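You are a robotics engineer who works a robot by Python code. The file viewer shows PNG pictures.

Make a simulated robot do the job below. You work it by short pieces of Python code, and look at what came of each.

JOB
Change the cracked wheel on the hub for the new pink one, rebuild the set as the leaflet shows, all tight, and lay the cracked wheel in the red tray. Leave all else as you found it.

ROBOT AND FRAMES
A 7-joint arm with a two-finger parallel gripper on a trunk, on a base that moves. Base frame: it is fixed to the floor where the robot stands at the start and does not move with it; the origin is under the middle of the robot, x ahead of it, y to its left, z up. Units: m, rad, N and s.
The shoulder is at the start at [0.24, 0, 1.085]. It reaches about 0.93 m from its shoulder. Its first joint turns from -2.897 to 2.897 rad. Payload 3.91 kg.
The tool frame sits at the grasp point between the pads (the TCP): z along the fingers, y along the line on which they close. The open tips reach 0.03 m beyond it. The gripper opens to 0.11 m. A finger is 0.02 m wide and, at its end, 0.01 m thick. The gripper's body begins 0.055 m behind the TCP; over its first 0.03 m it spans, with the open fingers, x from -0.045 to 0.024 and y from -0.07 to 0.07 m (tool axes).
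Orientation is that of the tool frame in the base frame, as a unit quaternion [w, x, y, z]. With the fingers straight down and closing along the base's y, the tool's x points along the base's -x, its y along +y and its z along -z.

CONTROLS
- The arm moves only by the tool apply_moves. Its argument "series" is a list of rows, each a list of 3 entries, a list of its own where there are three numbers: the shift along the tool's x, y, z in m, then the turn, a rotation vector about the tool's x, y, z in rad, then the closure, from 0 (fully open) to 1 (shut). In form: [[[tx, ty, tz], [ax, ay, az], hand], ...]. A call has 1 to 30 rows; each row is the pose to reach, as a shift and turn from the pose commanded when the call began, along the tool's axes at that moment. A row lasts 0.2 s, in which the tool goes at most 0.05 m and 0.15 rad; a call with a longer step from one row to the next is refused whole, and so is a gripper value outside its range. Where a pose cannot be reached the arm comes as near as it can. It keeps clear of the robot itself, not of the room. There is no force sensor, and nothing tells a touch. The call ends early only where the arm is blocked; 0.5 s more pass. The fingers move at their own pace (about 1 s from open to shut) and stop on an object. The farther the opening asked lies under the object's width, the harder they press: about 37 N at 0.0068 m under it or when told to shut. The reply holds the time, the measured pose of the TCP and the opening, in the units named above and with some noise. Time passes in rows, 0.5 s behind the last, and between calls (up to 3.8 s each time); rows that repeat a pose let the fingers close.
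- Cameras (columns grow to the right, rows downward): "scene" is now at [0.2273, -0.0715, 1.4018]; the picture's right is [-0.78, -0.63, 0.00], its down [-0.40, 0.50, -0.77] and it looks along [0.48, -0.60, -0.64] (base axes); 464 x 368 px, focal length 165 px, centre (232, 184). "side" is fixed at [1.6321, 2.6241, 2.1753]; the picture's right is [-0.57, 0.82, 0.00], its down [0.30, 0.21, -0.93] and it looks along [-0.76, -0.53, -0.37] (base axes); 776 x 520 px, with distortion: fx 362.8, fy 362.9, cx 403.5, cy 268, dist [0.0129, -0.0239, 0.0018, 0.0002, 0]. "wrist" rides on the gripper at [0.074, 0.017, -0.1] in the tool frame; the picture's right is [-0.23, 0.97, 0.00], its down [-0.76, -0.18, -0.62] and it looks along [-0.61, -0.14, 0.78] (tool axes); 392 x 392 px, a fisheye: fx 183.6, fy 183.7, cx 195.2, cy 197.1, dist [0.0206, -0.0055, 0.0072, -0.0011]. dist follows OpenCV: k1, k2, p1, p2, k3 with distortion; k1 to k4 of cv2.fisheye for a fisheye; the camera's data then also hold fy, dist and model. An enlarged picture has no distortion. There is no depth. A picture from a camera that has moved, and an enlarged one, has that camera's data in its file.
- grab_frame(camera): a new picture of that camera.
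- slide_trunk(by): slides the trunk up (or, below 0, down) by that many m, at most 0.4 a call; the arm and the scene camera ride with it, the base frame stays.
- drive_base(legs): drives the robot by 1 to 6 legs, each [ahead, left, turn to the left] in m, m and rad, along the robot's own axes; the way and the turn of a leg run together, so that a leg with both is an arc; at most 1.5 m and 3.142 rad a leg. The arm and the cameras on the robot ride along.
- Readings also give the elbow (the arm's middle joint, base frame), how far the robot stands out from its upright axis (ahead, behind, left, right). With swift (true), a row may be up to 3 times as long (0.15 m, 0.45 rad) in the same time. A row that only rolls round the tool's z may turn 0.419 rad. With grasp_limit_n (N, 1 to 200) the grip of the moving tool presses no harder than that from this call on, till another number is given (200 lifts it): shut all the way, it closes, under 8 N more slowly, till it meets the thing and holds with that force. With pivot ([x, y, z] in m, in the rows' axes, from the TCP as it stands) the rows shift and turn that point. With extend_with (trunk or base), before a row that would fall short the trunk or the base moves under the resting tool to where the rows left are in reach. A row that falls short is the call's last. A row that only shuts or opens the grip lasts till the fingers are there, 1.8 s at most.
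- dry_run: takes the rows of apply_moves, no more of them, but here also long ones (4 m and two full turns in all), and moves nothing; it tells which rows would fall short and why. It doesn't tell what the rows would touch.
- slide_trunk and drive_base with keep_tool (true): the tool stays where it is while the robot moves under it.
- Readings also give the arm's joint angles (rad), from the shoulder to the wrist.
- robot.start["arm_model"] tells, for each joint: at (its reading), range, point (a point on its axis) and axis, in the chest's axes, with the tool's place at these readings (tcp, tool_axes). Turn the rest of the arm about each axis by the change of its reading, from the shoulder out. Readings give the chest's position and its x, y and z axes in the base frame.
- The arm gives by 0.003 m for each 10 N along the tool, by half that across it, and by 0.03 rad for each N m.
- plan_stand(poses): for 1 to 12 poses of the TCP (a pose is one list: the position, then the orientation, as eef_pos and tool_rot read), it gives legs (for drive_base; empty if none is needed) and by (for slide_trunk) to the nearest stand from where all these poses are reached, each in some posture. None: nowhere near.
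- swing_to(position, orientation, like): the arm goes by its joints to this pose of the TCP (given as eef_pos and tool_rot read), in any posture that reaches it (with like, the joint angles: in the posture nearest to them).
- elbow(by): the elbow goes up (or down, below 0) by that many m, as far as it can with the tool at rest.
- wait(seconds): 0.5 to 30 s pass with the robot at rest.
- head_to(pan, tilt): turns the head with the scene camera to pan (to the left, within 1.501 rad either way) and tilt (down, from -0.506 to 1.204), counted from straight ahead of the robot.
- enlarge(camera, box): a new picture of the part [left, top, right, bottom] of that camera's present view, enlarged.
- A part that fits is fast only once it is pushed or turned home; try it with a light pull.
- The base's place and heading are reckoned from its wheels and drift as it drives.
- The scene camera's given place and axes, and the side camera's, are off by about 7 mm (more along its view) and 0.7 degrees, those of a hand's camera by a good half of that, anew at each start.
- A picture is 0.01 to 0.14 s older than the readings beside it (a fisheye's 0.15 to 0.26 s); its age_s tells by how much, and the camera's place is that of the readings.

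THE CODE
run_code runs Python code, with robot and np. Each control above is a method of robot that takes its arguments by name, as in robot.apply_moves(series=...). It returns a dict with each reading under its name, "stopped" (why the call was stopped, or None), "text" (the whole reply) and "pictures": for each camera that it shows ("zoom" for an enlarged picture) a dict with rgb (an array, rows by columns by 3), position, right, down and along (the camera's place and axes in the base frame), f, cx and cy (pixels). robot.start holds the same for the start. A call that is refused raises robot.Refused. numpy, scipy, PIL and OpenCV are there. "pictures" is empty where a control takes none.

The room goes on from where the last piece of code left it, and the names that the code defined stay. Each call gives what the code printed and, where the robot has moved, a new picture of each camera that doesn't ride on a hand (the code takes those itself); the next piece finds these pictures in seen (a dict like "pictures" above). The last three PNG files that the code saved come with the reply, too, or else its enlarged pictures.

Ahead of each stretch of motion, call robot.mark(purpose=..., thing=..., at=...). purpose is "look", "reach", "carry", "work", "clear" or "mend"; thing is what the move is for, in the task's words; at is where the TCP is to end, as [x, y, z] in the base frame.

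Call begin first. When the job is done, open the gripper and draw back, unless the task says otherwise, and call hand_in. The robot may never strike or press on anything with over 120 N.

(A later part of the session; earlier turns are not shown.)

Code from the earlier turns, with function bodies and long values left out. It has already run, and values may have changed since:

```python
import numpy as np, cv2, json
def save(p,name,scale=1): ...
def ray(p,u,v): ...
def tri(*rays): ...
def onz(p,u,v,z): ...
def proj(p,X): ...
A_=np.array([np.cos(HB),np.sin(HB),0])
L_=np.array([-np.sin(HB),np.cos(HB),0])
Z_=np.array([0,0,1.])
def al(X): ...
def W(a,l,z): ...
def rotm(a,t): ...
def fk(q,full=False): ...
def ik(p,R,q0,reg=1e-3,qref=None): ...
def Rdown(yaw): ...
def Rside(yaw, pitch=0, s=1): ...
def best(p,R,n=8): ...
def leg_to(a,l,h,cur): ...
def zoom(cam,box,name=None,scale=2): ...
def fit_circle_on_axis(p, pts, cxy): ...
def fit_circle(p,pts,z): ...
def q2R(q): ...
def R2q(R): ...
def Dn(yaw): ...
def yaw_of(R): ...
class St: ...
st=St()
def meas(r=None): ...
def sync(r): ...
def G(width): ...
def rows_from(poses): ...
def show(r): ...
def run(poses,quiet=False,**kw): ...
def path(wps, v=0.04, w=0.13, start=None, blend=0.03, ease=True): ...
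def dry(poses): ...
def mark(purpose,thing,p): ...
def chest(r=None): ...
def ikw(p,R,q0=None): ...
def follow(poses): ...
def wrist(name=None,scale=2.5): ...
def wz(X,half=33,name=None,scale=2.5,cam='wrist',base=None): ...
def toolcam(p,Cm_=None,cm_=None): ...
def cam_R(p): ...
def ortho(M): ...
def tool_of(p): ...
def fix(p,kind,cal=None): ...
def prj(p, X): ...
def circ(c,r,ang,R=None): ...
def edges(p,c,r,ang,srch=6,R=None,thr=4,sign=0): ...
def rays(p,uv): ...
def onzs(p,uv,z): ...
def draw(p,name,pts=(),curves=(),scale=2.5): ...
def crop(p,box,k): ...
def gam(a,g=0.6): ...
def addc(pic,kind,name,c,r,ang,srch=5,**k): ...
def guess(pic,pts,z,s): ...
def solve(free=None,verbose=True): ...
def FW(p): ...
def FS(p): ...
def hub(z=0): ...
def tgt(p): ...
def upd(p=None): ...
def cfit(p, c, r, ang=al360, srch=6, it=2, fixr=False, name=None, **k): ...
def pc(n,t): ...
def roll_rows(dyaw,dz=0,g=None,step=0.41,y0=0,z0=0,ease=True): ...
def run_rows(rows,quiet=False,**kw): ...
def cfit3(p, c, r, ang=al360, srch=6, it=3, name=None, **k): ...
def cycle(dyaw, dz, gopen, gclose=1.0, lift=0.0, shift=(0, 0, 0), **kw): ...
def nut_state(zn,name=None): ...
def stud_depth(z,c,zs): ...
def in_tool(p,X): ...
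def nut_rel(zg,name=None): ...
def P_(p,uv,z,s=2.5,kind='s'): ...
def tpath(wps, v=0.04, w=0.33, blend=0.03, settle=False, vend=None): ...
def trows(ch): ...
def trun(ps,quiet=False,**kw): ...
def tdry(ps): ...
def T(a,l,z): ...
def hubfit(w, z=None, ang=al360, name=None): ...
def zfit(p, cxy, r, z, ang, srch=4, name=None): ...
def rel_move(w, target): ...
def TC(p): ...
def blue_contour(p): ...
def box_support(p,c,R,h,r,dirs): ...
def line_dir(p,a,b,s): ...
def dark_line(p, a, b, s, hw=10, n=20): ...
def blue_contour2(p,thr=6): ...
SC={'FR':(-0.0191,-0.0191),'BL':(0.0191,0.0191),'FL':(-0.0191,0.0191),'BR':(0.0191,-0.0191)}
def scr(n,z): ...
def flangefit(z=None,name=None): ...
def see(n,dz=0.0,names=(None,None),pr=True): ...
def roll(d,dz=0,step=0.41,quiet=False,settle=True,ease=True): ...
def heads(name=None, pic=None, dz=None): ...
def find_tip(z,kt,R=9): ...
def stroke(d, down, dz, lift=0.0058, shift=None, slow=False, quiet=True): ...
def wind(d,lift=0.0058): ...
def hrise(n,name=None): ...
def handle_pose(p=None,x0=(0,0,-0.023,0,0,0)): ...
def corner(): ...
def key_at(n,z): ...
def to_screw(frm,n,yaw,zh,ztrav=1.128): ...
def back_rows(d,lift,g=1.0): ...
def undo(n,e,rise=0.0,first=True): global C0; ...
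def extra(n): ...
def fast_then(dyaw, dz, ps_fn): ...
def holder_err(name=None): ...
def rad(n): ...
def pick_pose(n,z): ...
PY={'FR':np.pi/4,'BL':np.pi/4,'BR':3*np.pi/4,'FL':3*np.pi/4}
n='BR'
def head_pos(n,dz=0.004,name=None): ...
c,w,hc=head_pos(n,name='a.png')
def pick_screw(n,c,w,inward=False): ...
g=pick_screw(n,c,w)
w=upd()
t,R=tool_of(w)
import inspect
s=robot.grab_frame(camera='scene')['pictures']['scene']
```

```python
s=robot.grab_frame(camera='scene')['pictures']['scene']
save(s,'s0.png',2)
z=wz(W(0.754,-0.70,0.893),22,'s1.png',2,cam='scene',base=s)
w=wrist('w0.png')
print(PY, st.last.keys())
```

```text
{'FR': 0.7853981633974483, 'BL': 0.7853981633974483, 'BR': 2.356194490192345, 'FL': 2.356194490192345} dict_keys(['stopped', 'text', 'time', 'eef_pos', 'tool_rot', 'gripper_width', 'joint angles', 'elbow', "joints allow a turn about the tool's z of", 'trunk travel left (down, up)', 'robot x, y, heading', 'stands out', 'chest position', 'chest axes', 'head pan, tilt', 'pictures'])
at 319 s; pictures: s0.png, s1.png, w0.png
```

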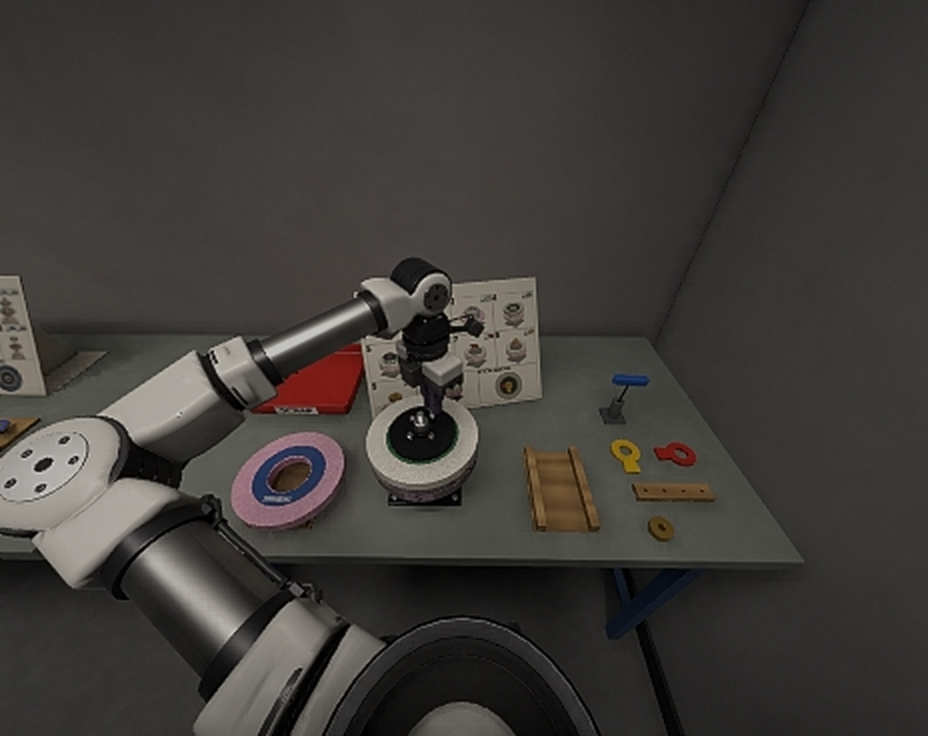

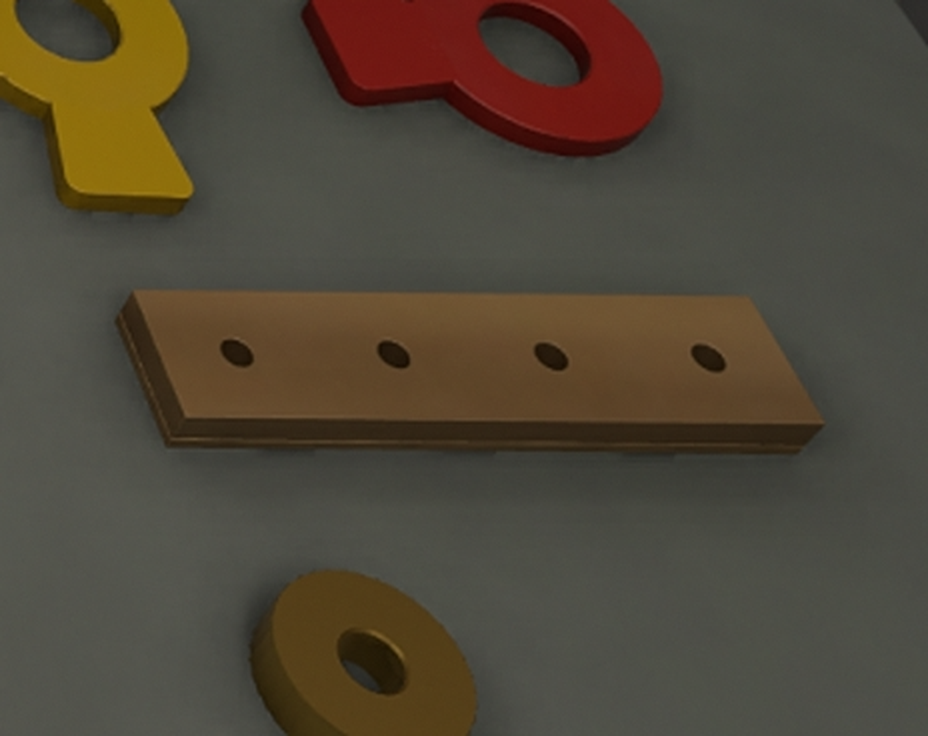

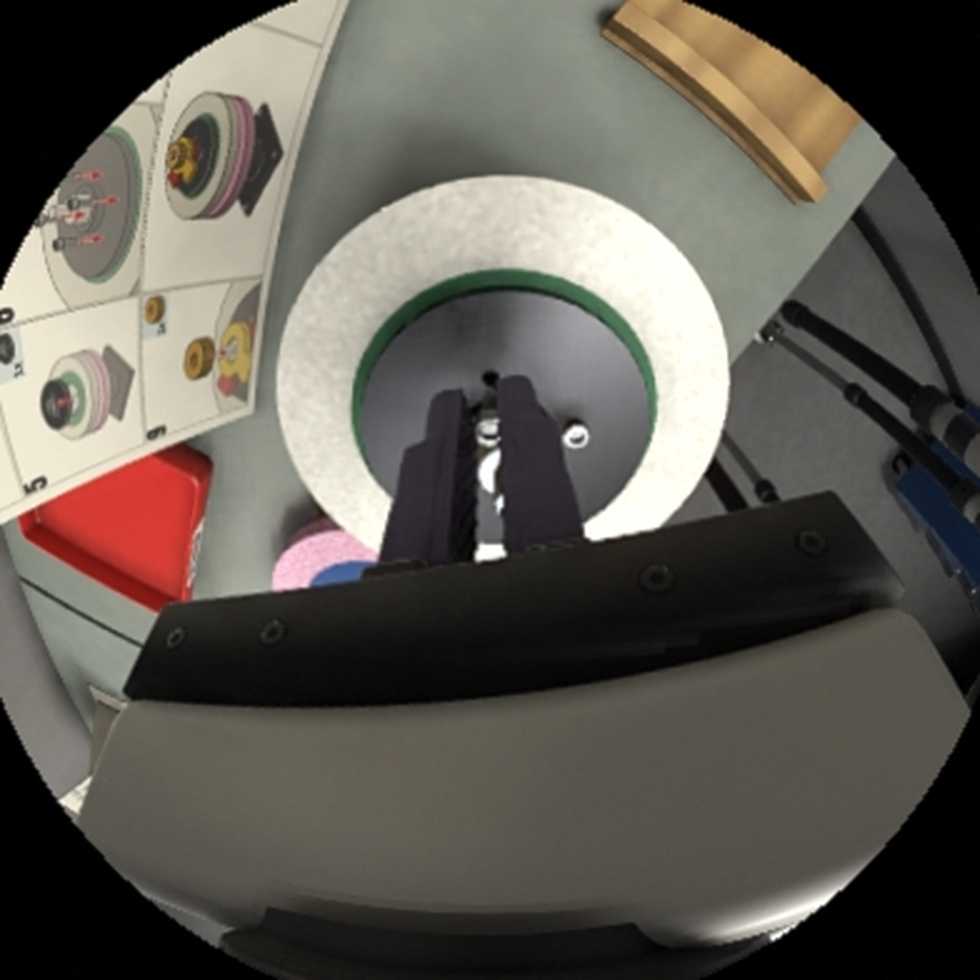

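```python
for uv in [(236,353),(393,354),(551,356),(708,358)]:
    print(P_(z,uv,0.893,s=2))
for uv in [(134,291),(750,297),(822,424),(187,418)]: print('corner',P_(z,uv,0.893,s=2))
for uv in [(168,445),(800,452)]: print('bottom',P_(z,uv,0.877,s=2))
t,R=tool_of(w)
zz=wz(t+R@np.array([-0.004,0,0.035]),20,'w1.png',2.5)
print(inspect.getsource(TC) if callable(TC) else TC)
print(st.last['joint angles'], st.last['gripper_width'])
zs=wz(t+R@np.array([-0.004,0,0.035]),14,'s2.png',2,cam='scene')
```

```text
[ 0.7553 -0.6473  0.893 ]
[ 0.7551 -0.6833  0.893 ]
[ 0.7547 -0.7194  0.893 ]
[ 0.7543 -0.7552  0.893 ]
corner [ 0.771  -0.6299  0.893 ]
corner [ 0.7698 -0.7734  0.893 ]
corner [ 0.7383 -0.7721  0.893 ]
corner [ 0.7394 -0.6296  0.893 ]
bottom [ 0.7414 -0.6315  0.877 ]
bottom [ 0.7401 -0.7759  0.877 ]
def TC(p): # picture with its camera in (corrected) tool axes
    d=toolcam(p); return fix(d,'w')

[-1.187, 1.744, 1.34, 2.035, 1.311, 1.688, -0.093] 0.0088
at 319 s; pictures: w1.png, s2.png
```

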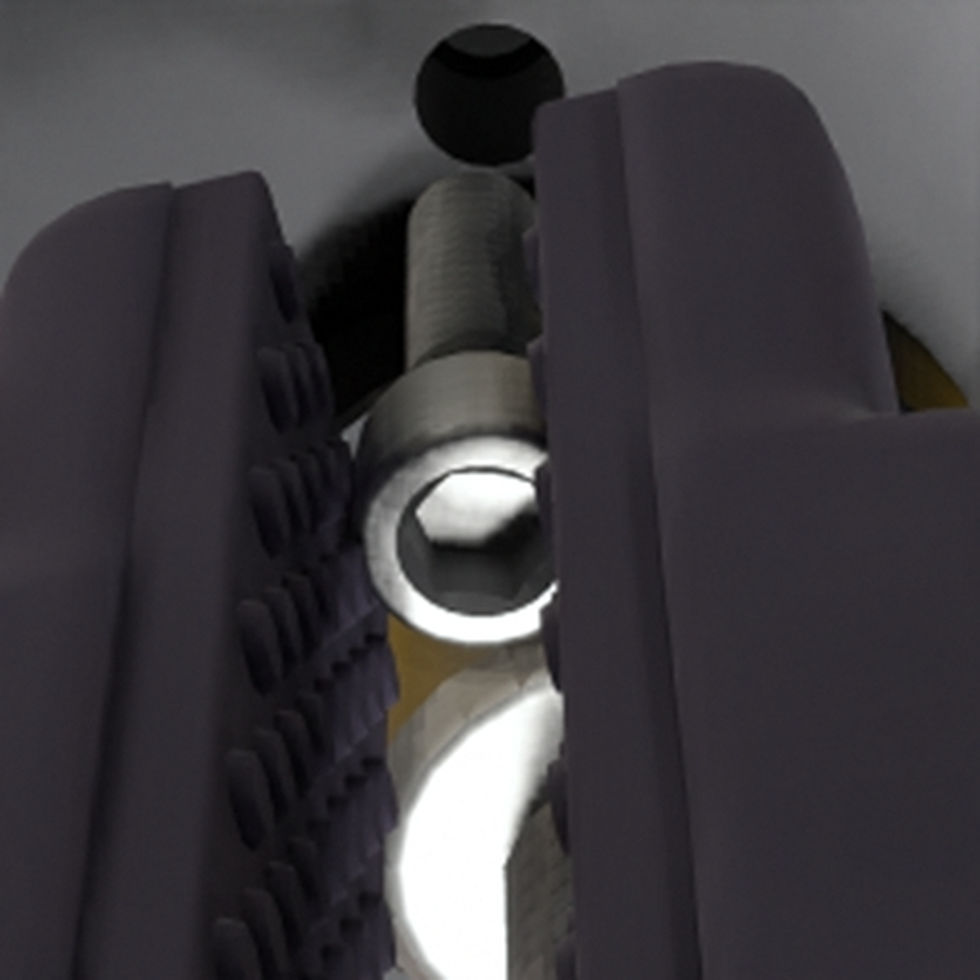

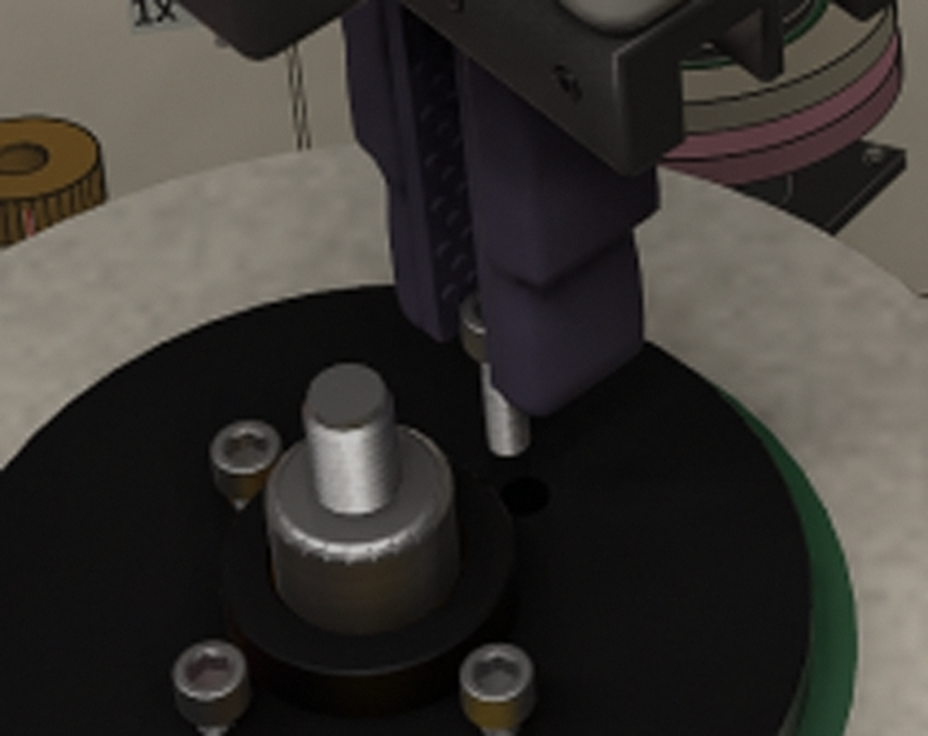

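```python
t,R=tool_of(zz)
T=TC(zz)
def cyl(p0,p1,r,n=40):
    p0=np.array(p0,float);p1=np.array(p1,float); d=(p1-p0)/np.linalg.norm(p1-p0); u=np.cross(d,[0,1,0.01]);u/=np.linalg.norm(u); v=np.cross(d,u)
    a=np.linspace(0,6.29,n); c=r*(np.cos(a)[:,None]*u+np.sin(a)[:,None]*v)
    return [p0+c,p1+c]
for L in (0.016,0.018,0.020):
    print(L,proj(T,np.array([[-0.004,0,0.0255],[-0.004,0,0.0315+L],[-0.004+0.003,0,0.0315+L]]))*2.5)
draw(T,'w2.png',curves=cyl([-0.004,0,0.0255],[-0.004,0,0.0315],0.005)+cyl([-0.004,0,0.0315],[-0.004,0,0.0315+0.016],0.003))
draw(FS(zs),'s2.png',curves=[c@R.T+t for c in cyl([-0.004,0,0.0255],[-0.004,0,0.0315],0.005)+cyl([-0.004,0,0.0315],[-0.004,0,0.0315+0.016],0.003)],scale=2)
```

```text
0.016 [[481.8646 516.4424]
 [476.9311 253.3319]
 [460.7721 190.259 ]]
0.018 [[481.8646 516.4424]
 [476.536  232.2616]
 [460.5346 169.5773]]
0.02 [[481.8646 516.4424]
 [476.1487 211.6054]
 [460.3019 149.3068]]
at 319 s; pictures: w2.png, s2.png
```

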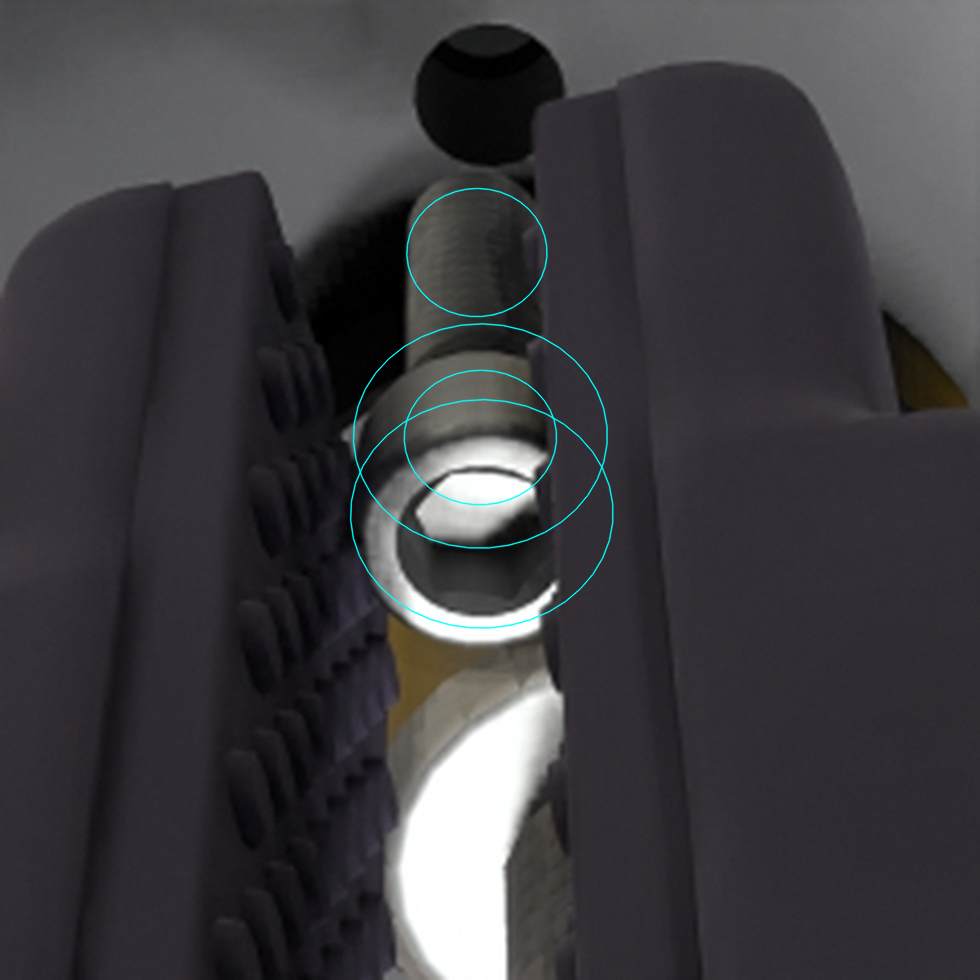

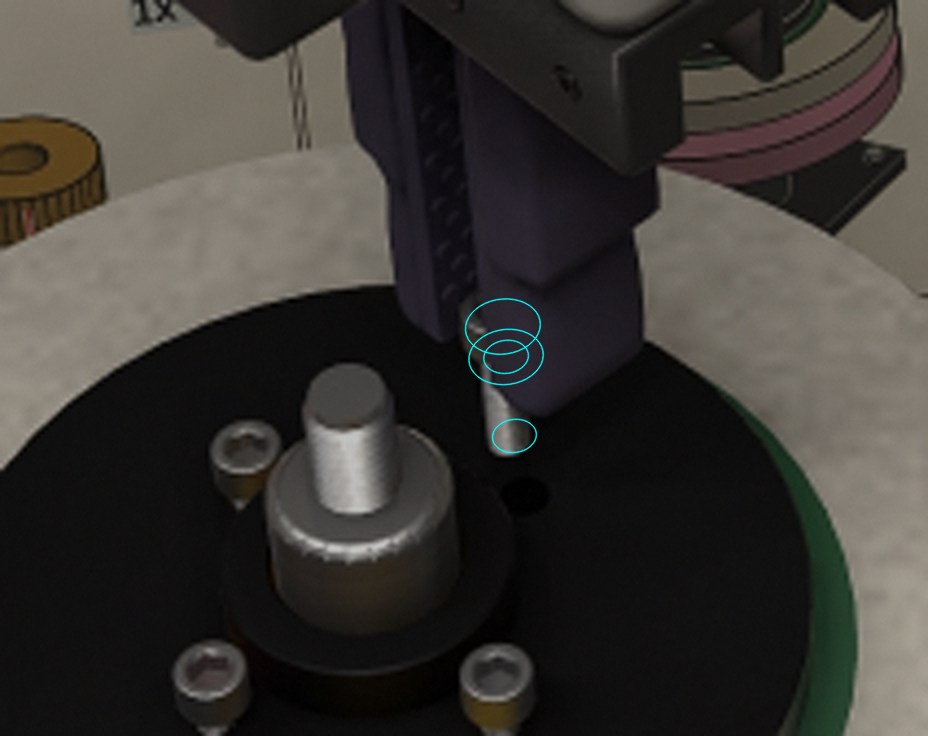

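```python
w=wrist(); hb=hubfit(w); print(al(hb[0]),hb[1:])
zf=hb[0][2]+0.0098
Fz=FW(zz); Fs=FS(zs)
hw=cfit(Fz,onzs(Fz,np.array([[490,95]])/2.5,zf)[0],0.0035,ang=np.arange(0,360,6),name='w2.png'); print('hole wrist',al(hw[0]),hw[1:], 'rel hub',al(hw[0]-hb[0]))
hs=onzs(Fs,np.array([[525,496]])/2,zf)[0]; print('hole scene',al(hs))
Fs2=dict(Fs); Fs2['position']=Fs['position']+(hw[0]-hs)
X,e=tri(ray(Fz,475/2.5,232/2.5),ray(Fs2,508/2,441/2)); print('tip',al(X),e,in_tool(zz,X), 'vs hole',al(X-hw[0]))
hd=cfit3(T,[-0.005,0,0.0255],0.00328,name='w3.png',sign=1) if False else None
for zt in (0.0225,0.024,0.0255):
    print(zt,onzs(T,np.array([[480,541]])/2.5,zt)[0])
```

```text
[ 0.7965 -0.2227  1.0092] (0.1, 5.735999138713199e-05, 51)
hole wrist [ 0.8159 -0.2418  1.019 ] (np.float64(0.0034610767317717044), 1.009576319624221e-05, 53) rel hub [ 0.0193 -0.0191  0.0098]
hole scene [ 0.8188 -0.2414  1.019 ]
tip [ 0.8158 -0.2403  1.0305] [7.819339007731611e-05, 7.819339007746945e-05] [-0.005  -0.0003  0.0515] vs hole [-0.      0.0016  0.0115]
0.0225 [-0.0033  0.0001  0.0225]
0.024 [-0.0042 -0.0001  0.024 ]
0.0255 [-0.005  -0.0003  0.0255]
at 319 s; pictures: w2.png
```

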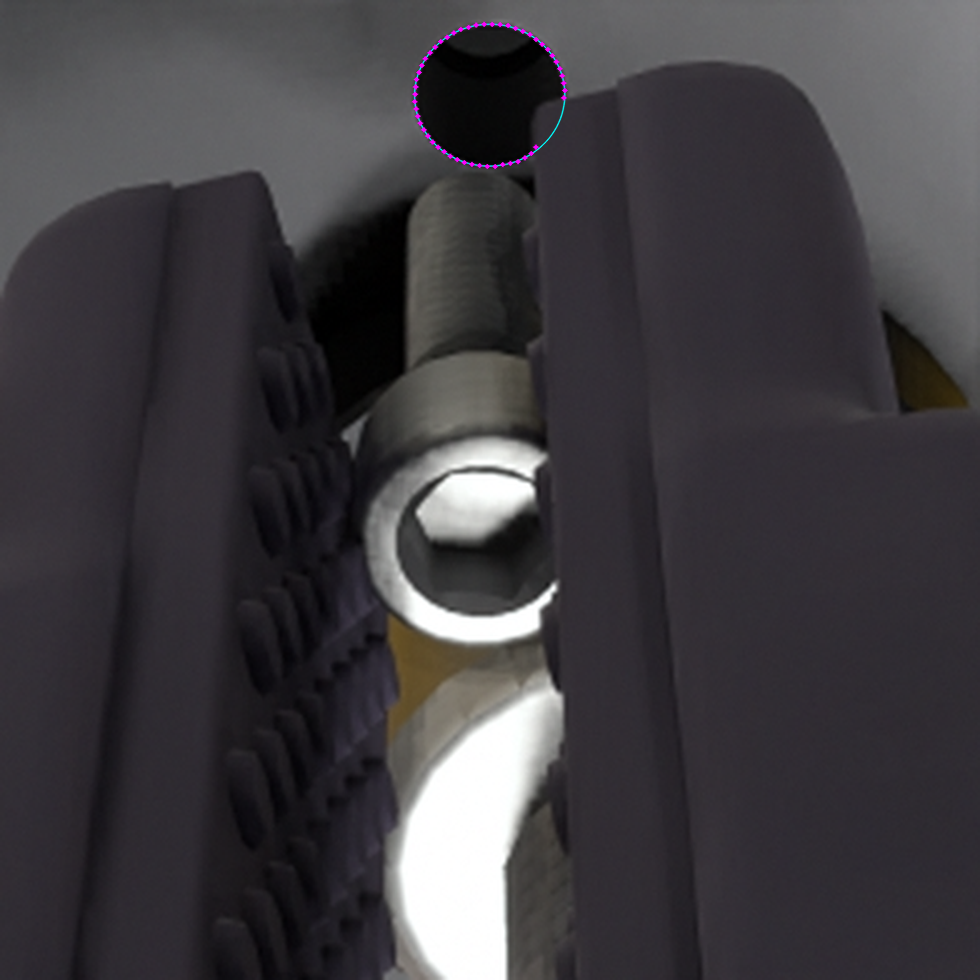

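```python
STIP=np.array([-0.005,-0.0003,0.0515])
SH=[W(0.7553,-0.6473,0.893),W(0.7551,-0.6833,0.893),W(0.7547,-0.7194,0.893),W(0.7543,-0.7552,0.893)]
SOFF=W(-0.001,0.002,0)
def tcp_for(tip,yaw,tl): return tip-Dn(yaw)@tl
y=st.yaw
hov=tcp_for(SH[3]+SOFF+Z_*0.012,y,STIP)
ps=tpath([(W(0.815,-0.36,1.095),y,1.0),(hov+W(0,0.06,0.06),y,1.0),(hov+Z_*0.02,y,1.0,0.025),(hov,y,1.0,0.015)],settle=True)
print(len(ps)); d=tdry(ps); print(d if not isinstance(d,dict) else d.get('text'))
```

```text
19
every row is in reach
None
at 319 s; pictures: scene, side
```

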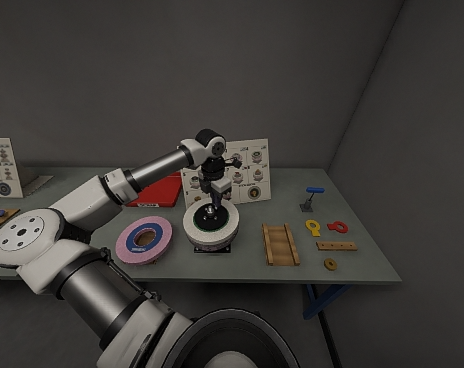

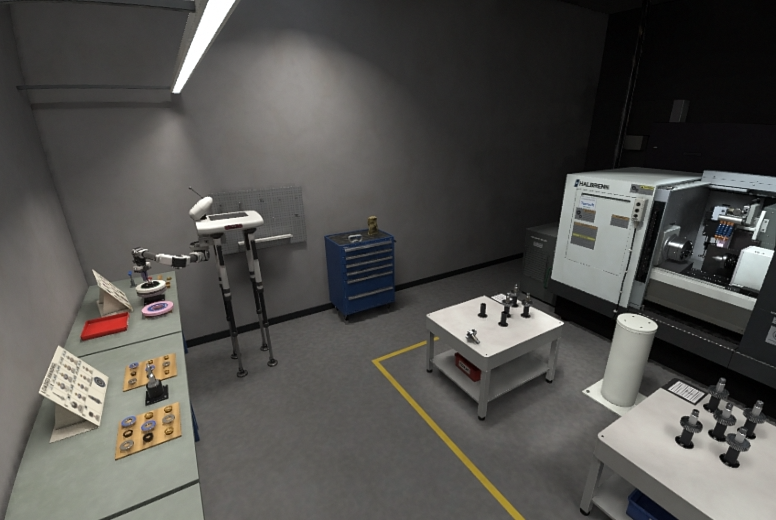

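```python
mark('carry','socket screw',hov-Z_*0.026)
r=trun(ps); print(al(r['elbow']))
w=wrist(); t,R=tool_of(w)
zz=wz(t+R@np.array([-0.004,0,0.048]),20,'w1.png',2.5)
zs=wz(SH[3]+Z_*0.01,14,'s2.png',2,cam='scene')
save(w,'w0.png',2.5)
```

```text
t 322.9 stop None | alz [ 0.7558 -0.7568  0.9575] yaw 2.354 err mm [-0.8  0.1  1. ] rot [-0.001 -0.004 -0.002] w 0.0088 
   q [0.171, 1.703, 1.723, 1.501, 1.431, 1.429, -0.862] elb [ 0.75 -0.4   1.2 ] trunk [-0.68, 0.002]
[ 0.7491 -0.3983  1.2028]
at 323 s; pictures: scene, side, w1.png, s2.png, w0.png
```

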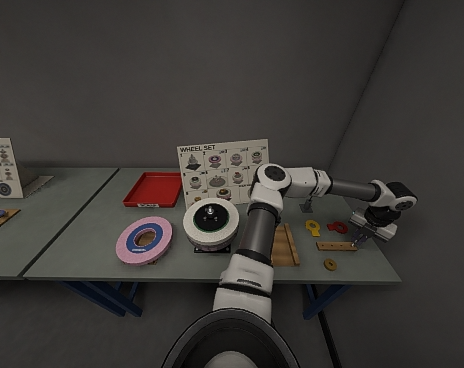

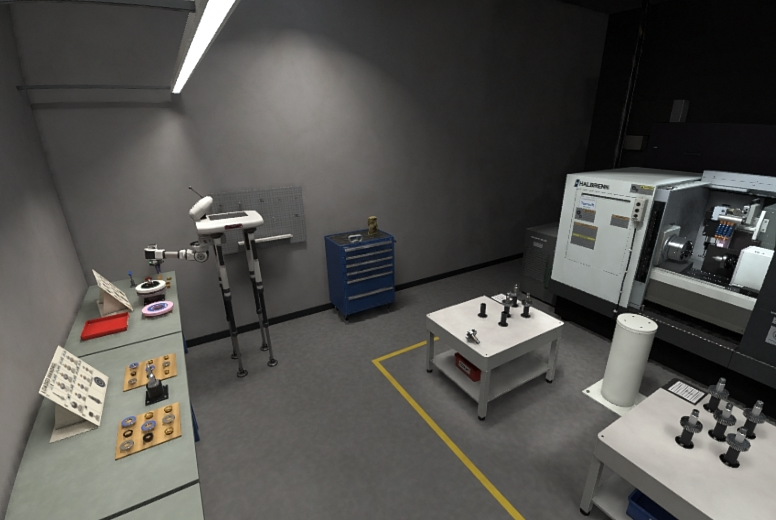

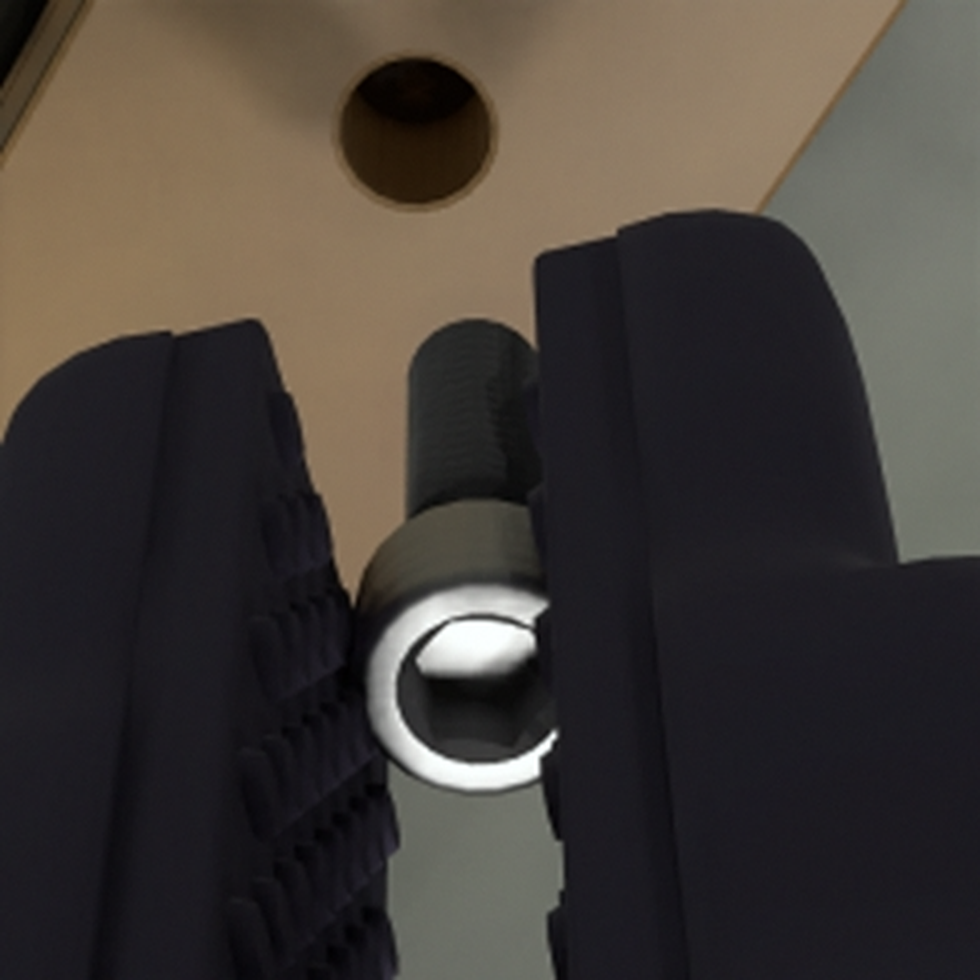

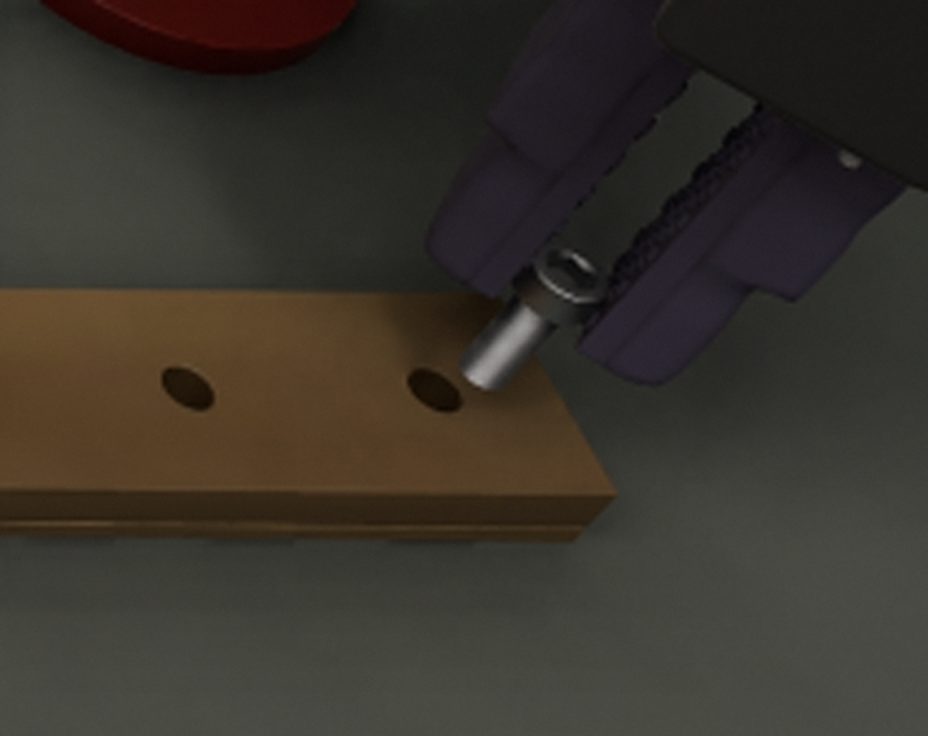

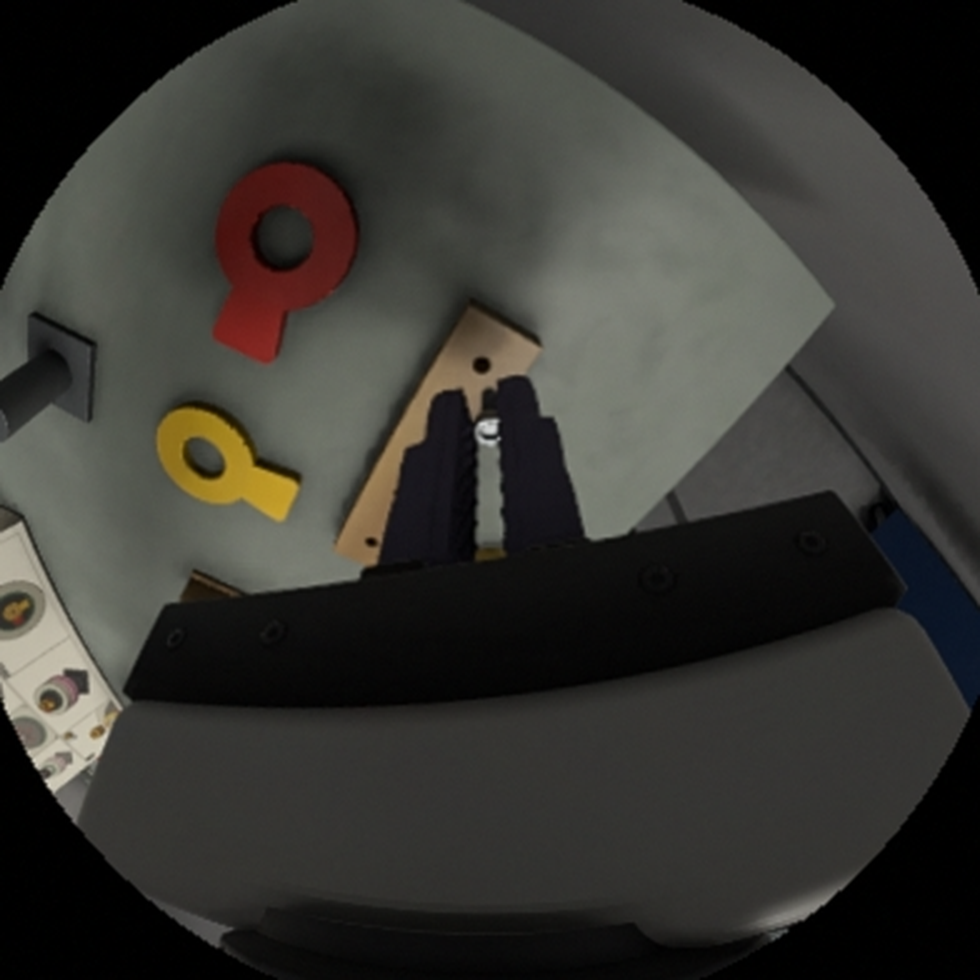

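```python
def shift_cam(F,uv,X):
    o,d=ray(F,*uv); F2=dict(F); v=X-o; F2['position']=o+(v-d*(v@d)); return F2
t,R=tool_of(zz); tip=t+R@STIP
Fz=FW(zz); Fs2=shift_cam(FS(zs),(484/2,374/2),tip); print('scene shift',al(Fs2['position']-FS(zs)['position']))
X,e=tri(ray(Fz,416/2.5,131/2.5),ray(Fs2,434/2,390/2)); print('hole',al(X),e,'rel tip',al(X-tip),in_tool(zz,X))
a=cfit(Fz,X,0.0037,ang=np.arange(0,360,6),srch=4,name='w1.png'); print(al(a[0]),a[1:])
# height from the hole spacing
z1=wz(X+W(0.001,0.108,0),14,'w2.png'); 
for zt in(0.890,0.892,0.894):
    c0=onzs(Fz,np.array([[416,131]])/2.5,zt)[0]; c1=onzs(FW(w),np.array([[371,541]])/2.5,zt)[0]; print(zt,al(c0),al(c1),np.linalg.norm(c0-c1))
draw(Fs2,'s2.png',curves=[c@R.T+t for c in cyl(STIP-[0,0,0.026],STIP-[0,0,0.02],0.005)+cyl(STIP-[0,0,0.02],STIP,0.003)]+[circ(X,0.0038,np.linspace(0,6.29,40))],scale=2)
```

```text
scene shift [ 0.0035 -0.0003  0.0022]
hole [ 0.7593 -0.7582  0.8921] [0.00046357371869784473, 0.00046357371869800546] rel tip [ 0.0054 -0.003  -0.0147] [ 0.0009 -0.0021  0.0662]
[ 0.7589 -0.7584  0.8921] (np.float64(0.0034849805183073683), 1.1440788803174836e-05, 59)
0.89 [ 0.7585 -0.7577  0.89  ] [ 0.7586 -0.6488  0.89  ] 0.10895534395367103
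0.892 [ 0.7589 -0.7584  0.892 ] [ 0.7591 -0.6508  0.892 ] 0.10762753815682614
0.894 [ 0.7593 -0.7591  0.894 ] [ 0.7595 -0.6528  0.894 ] 0.10629973235998104
at 323 s; pictures: w1.png, w2.png, s2.png
```

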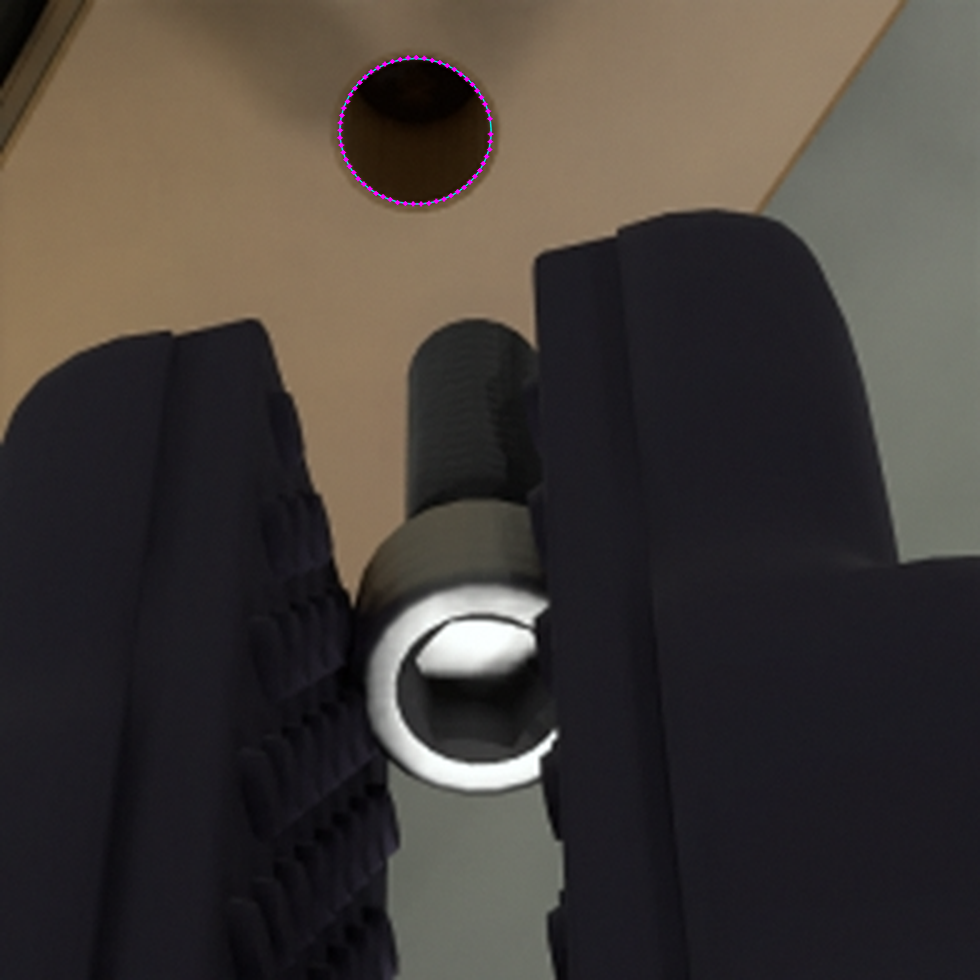

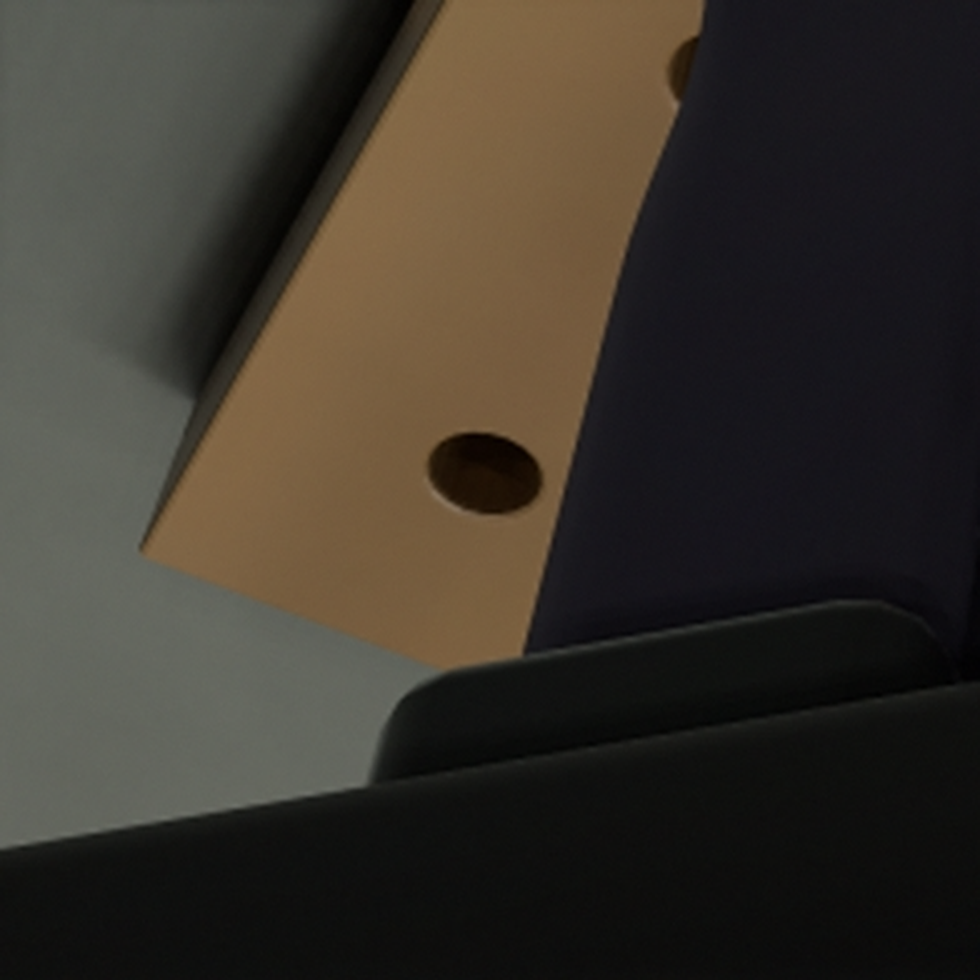

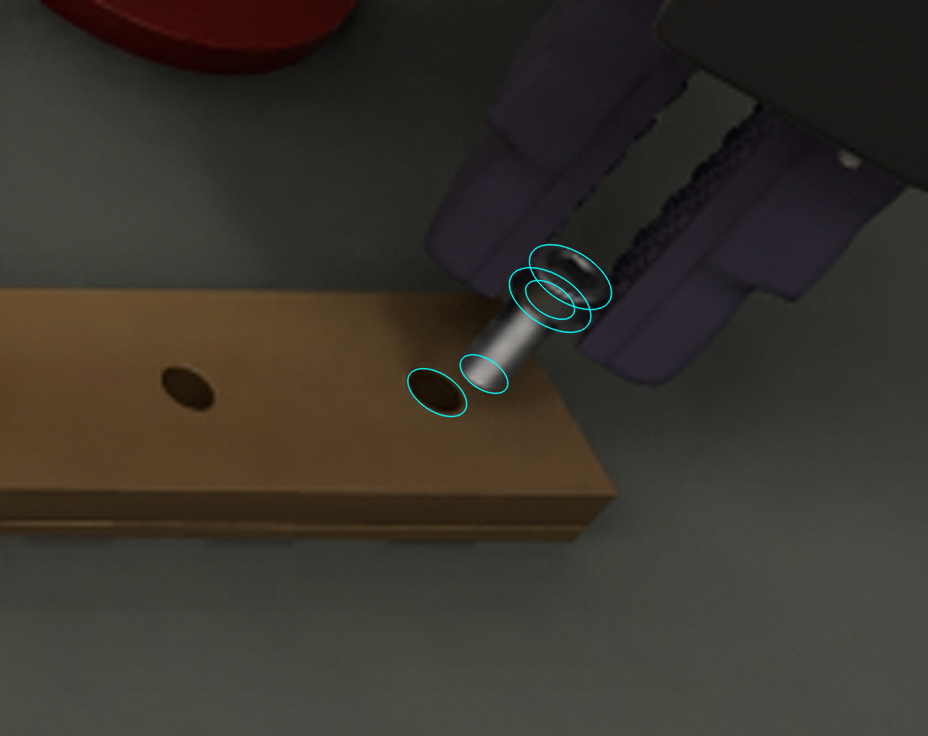

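```python
def hole3(c0,r=0.0035,half=12,name=None,free=True,**k):
    z=wz(c0,half); F=FW(z)
    a=cfit(F,c0,r,ang=np.arange(0,360,5),srch=10,it=3,fixr=True,sign=1,name=None if free else name,**k)
    if free: a=cfit3(F,a[0],r,ang=np.arange(0,360,5),srch=4,it=2,sign=1,name=name,**k)
    t,R=tool_of(z); return a[0],t,R,a[2:]
c,t,R,q=hole3(W(0.7588,-0.7582,0.8914),name='w1.png'); tip=t+R@STIP; print(al(c),q,'rel tip',al(c-tip))
hrel=c-tip; hrel_z=0.8914-tip[2]
c=onzs(FW(zz),np.array([[416,131]])/2.5,0.8914)[0]; t,R=tool_of(zz); hrel=c-(t+R@STIP); print(al(hrel))
g=st.p+hrel; y=st.yaw
r=trun(tpath([(g+Z_*0.007,y,1.0,0.008),(g+Z_*0.003,y,1.0,0.006)],blend=0,settle=True))
w=wrist(); t,R=tool_of(w)
zz=wz(t+R@np.array([-0.005,0,0.045]),16,'w1.png',2.5)
zs=wz(SH[3]+Z_*0.01,14,'s2.png',2,cam='scene')
```

```text
[ 0.7588 -0.7582  0.8915] (1.310574723134214e-05, 72) rel tip [ 0.0049 -0.0029 -0.0153]
[ 0.0049 -0.003  -0.0154]
t 323.9 stop None | alz [ 0.7609 -0.7613  0.9447] yaw 2.354 err mm [-0.6 -1.4  0.6] rot [-0.003 -0.004 -0.002] w 0.0088 
   q [0.18, 1.686, 1.737, 1.478, 1.443, 1.415, -0.85] elb [ 0.75 -0.4   1.2 ] trunk [-0.68, 0.002]
at 324 s; pictures: scene, side, w1.png, s2.png
```

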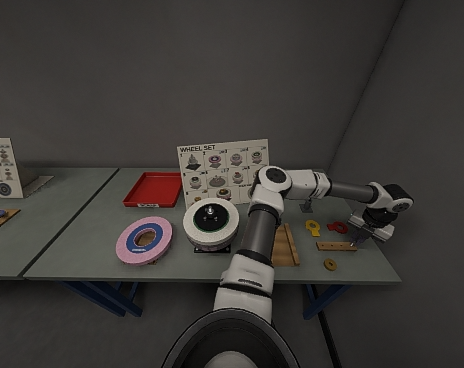

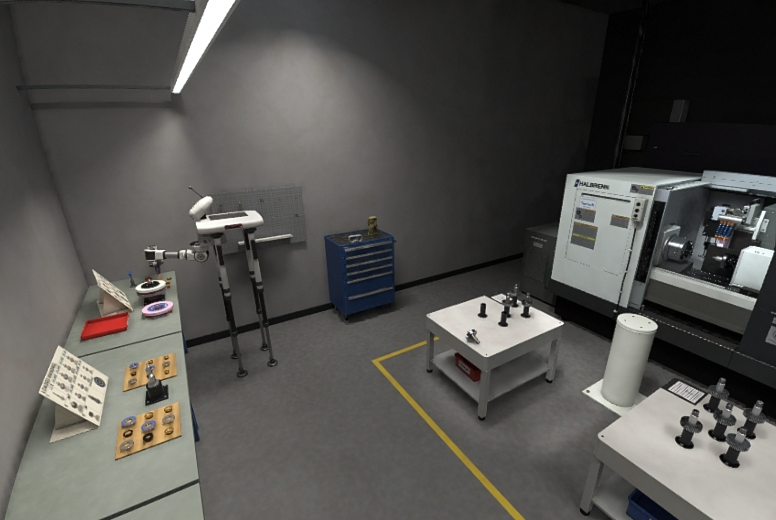

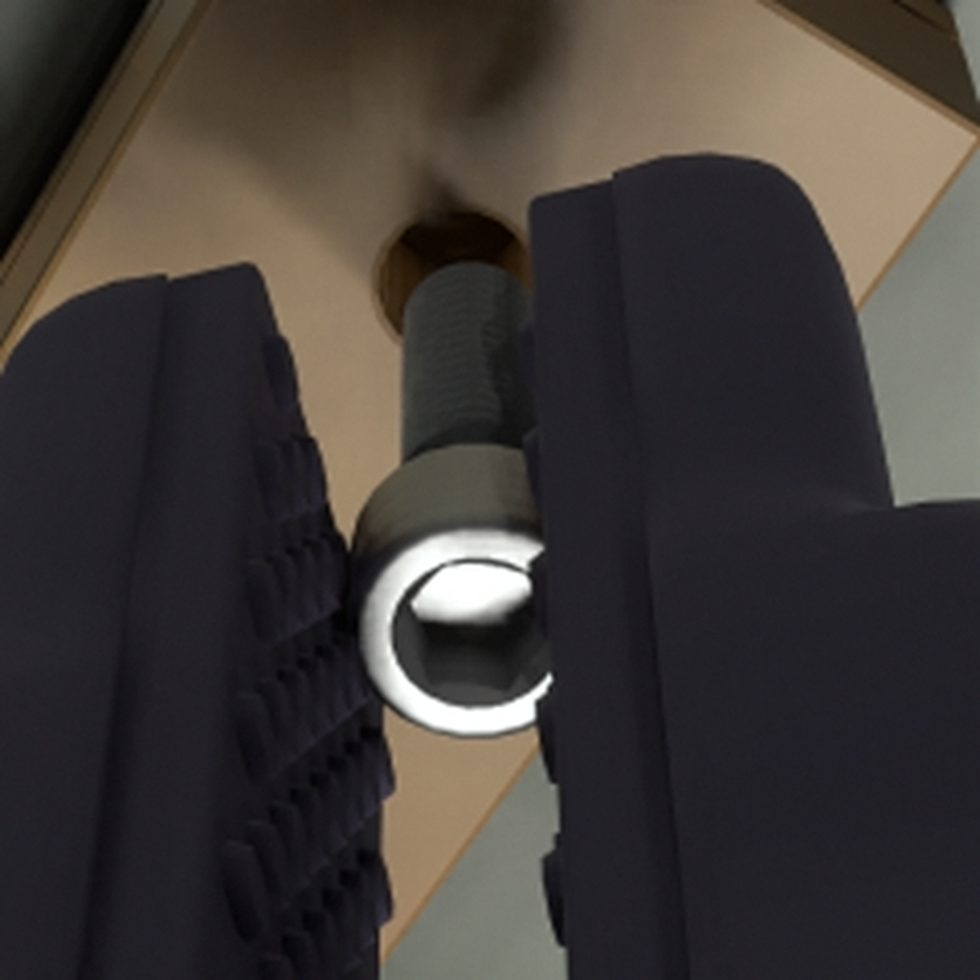

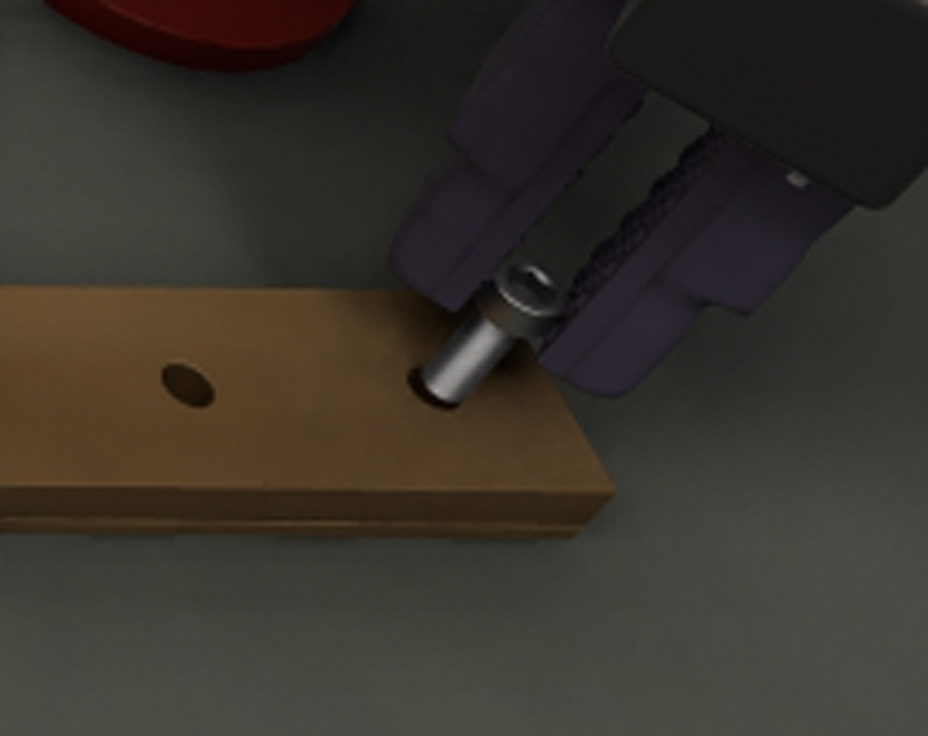

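```python
def near_hole(zz,h,r=0.0035,tl=None,name='w1.png',lo=-50,hi=105,**k):
    tl=STIP if tl is None else tl
    t,R=tool_of(zz); tip=t+R@tl; xa=np.degrees(np.arctan2(R[:,0]@L_,R[:,0]@A_))
    F=FW(zz); c0=tip-Z_*h
    a=cfit(F,c0,r,ang=xa+np.arange(lo,hi,3),srch=12,it=3,fixr=True,sign=1,name=None,**k)
    a=cfit(F,a[0],r,ang=xa+np.arange(lo,hi,3),srch=3,it=2,fixr=True,sign=1,name=None,**k)
    if name: draw(F,name,[edges(F,a[0],r,np.radians(xa+np.arange(lo,hi,6)),3,sign=1)],[circ(a[0],r,np.linspace(0,6.29,60))]+[c@R.T+t for c in cyl(tl-[0,0,0.02],tl,0.003)])
    return a[0]-tip,a[2:]
d,q=near_hole(zz,0.003); print(al(d)*1000,q)
t,R=tool_of(zz); tip=t+R@STIP
Fs2=shift_cam(FS(zs),(434/2,387/2),tip+d)
draw(Fs2,'s2.png',curves=[c@R.T+t for c in cyl(STIP-[0,0,0.026],STIP-[0,0,0.02],0.005)+cyl(STIP-[0,0,0.02],STIP,0.003)]+[circ(tip+d,0.0035,np.linspace(0,6.29,40))],scale=2)
```

```text
[ 0.6846 -0.1354 -3.    ] (3.604274039726999e-05, 47)
at 324 s; pictures: w1.png, s2.png
```

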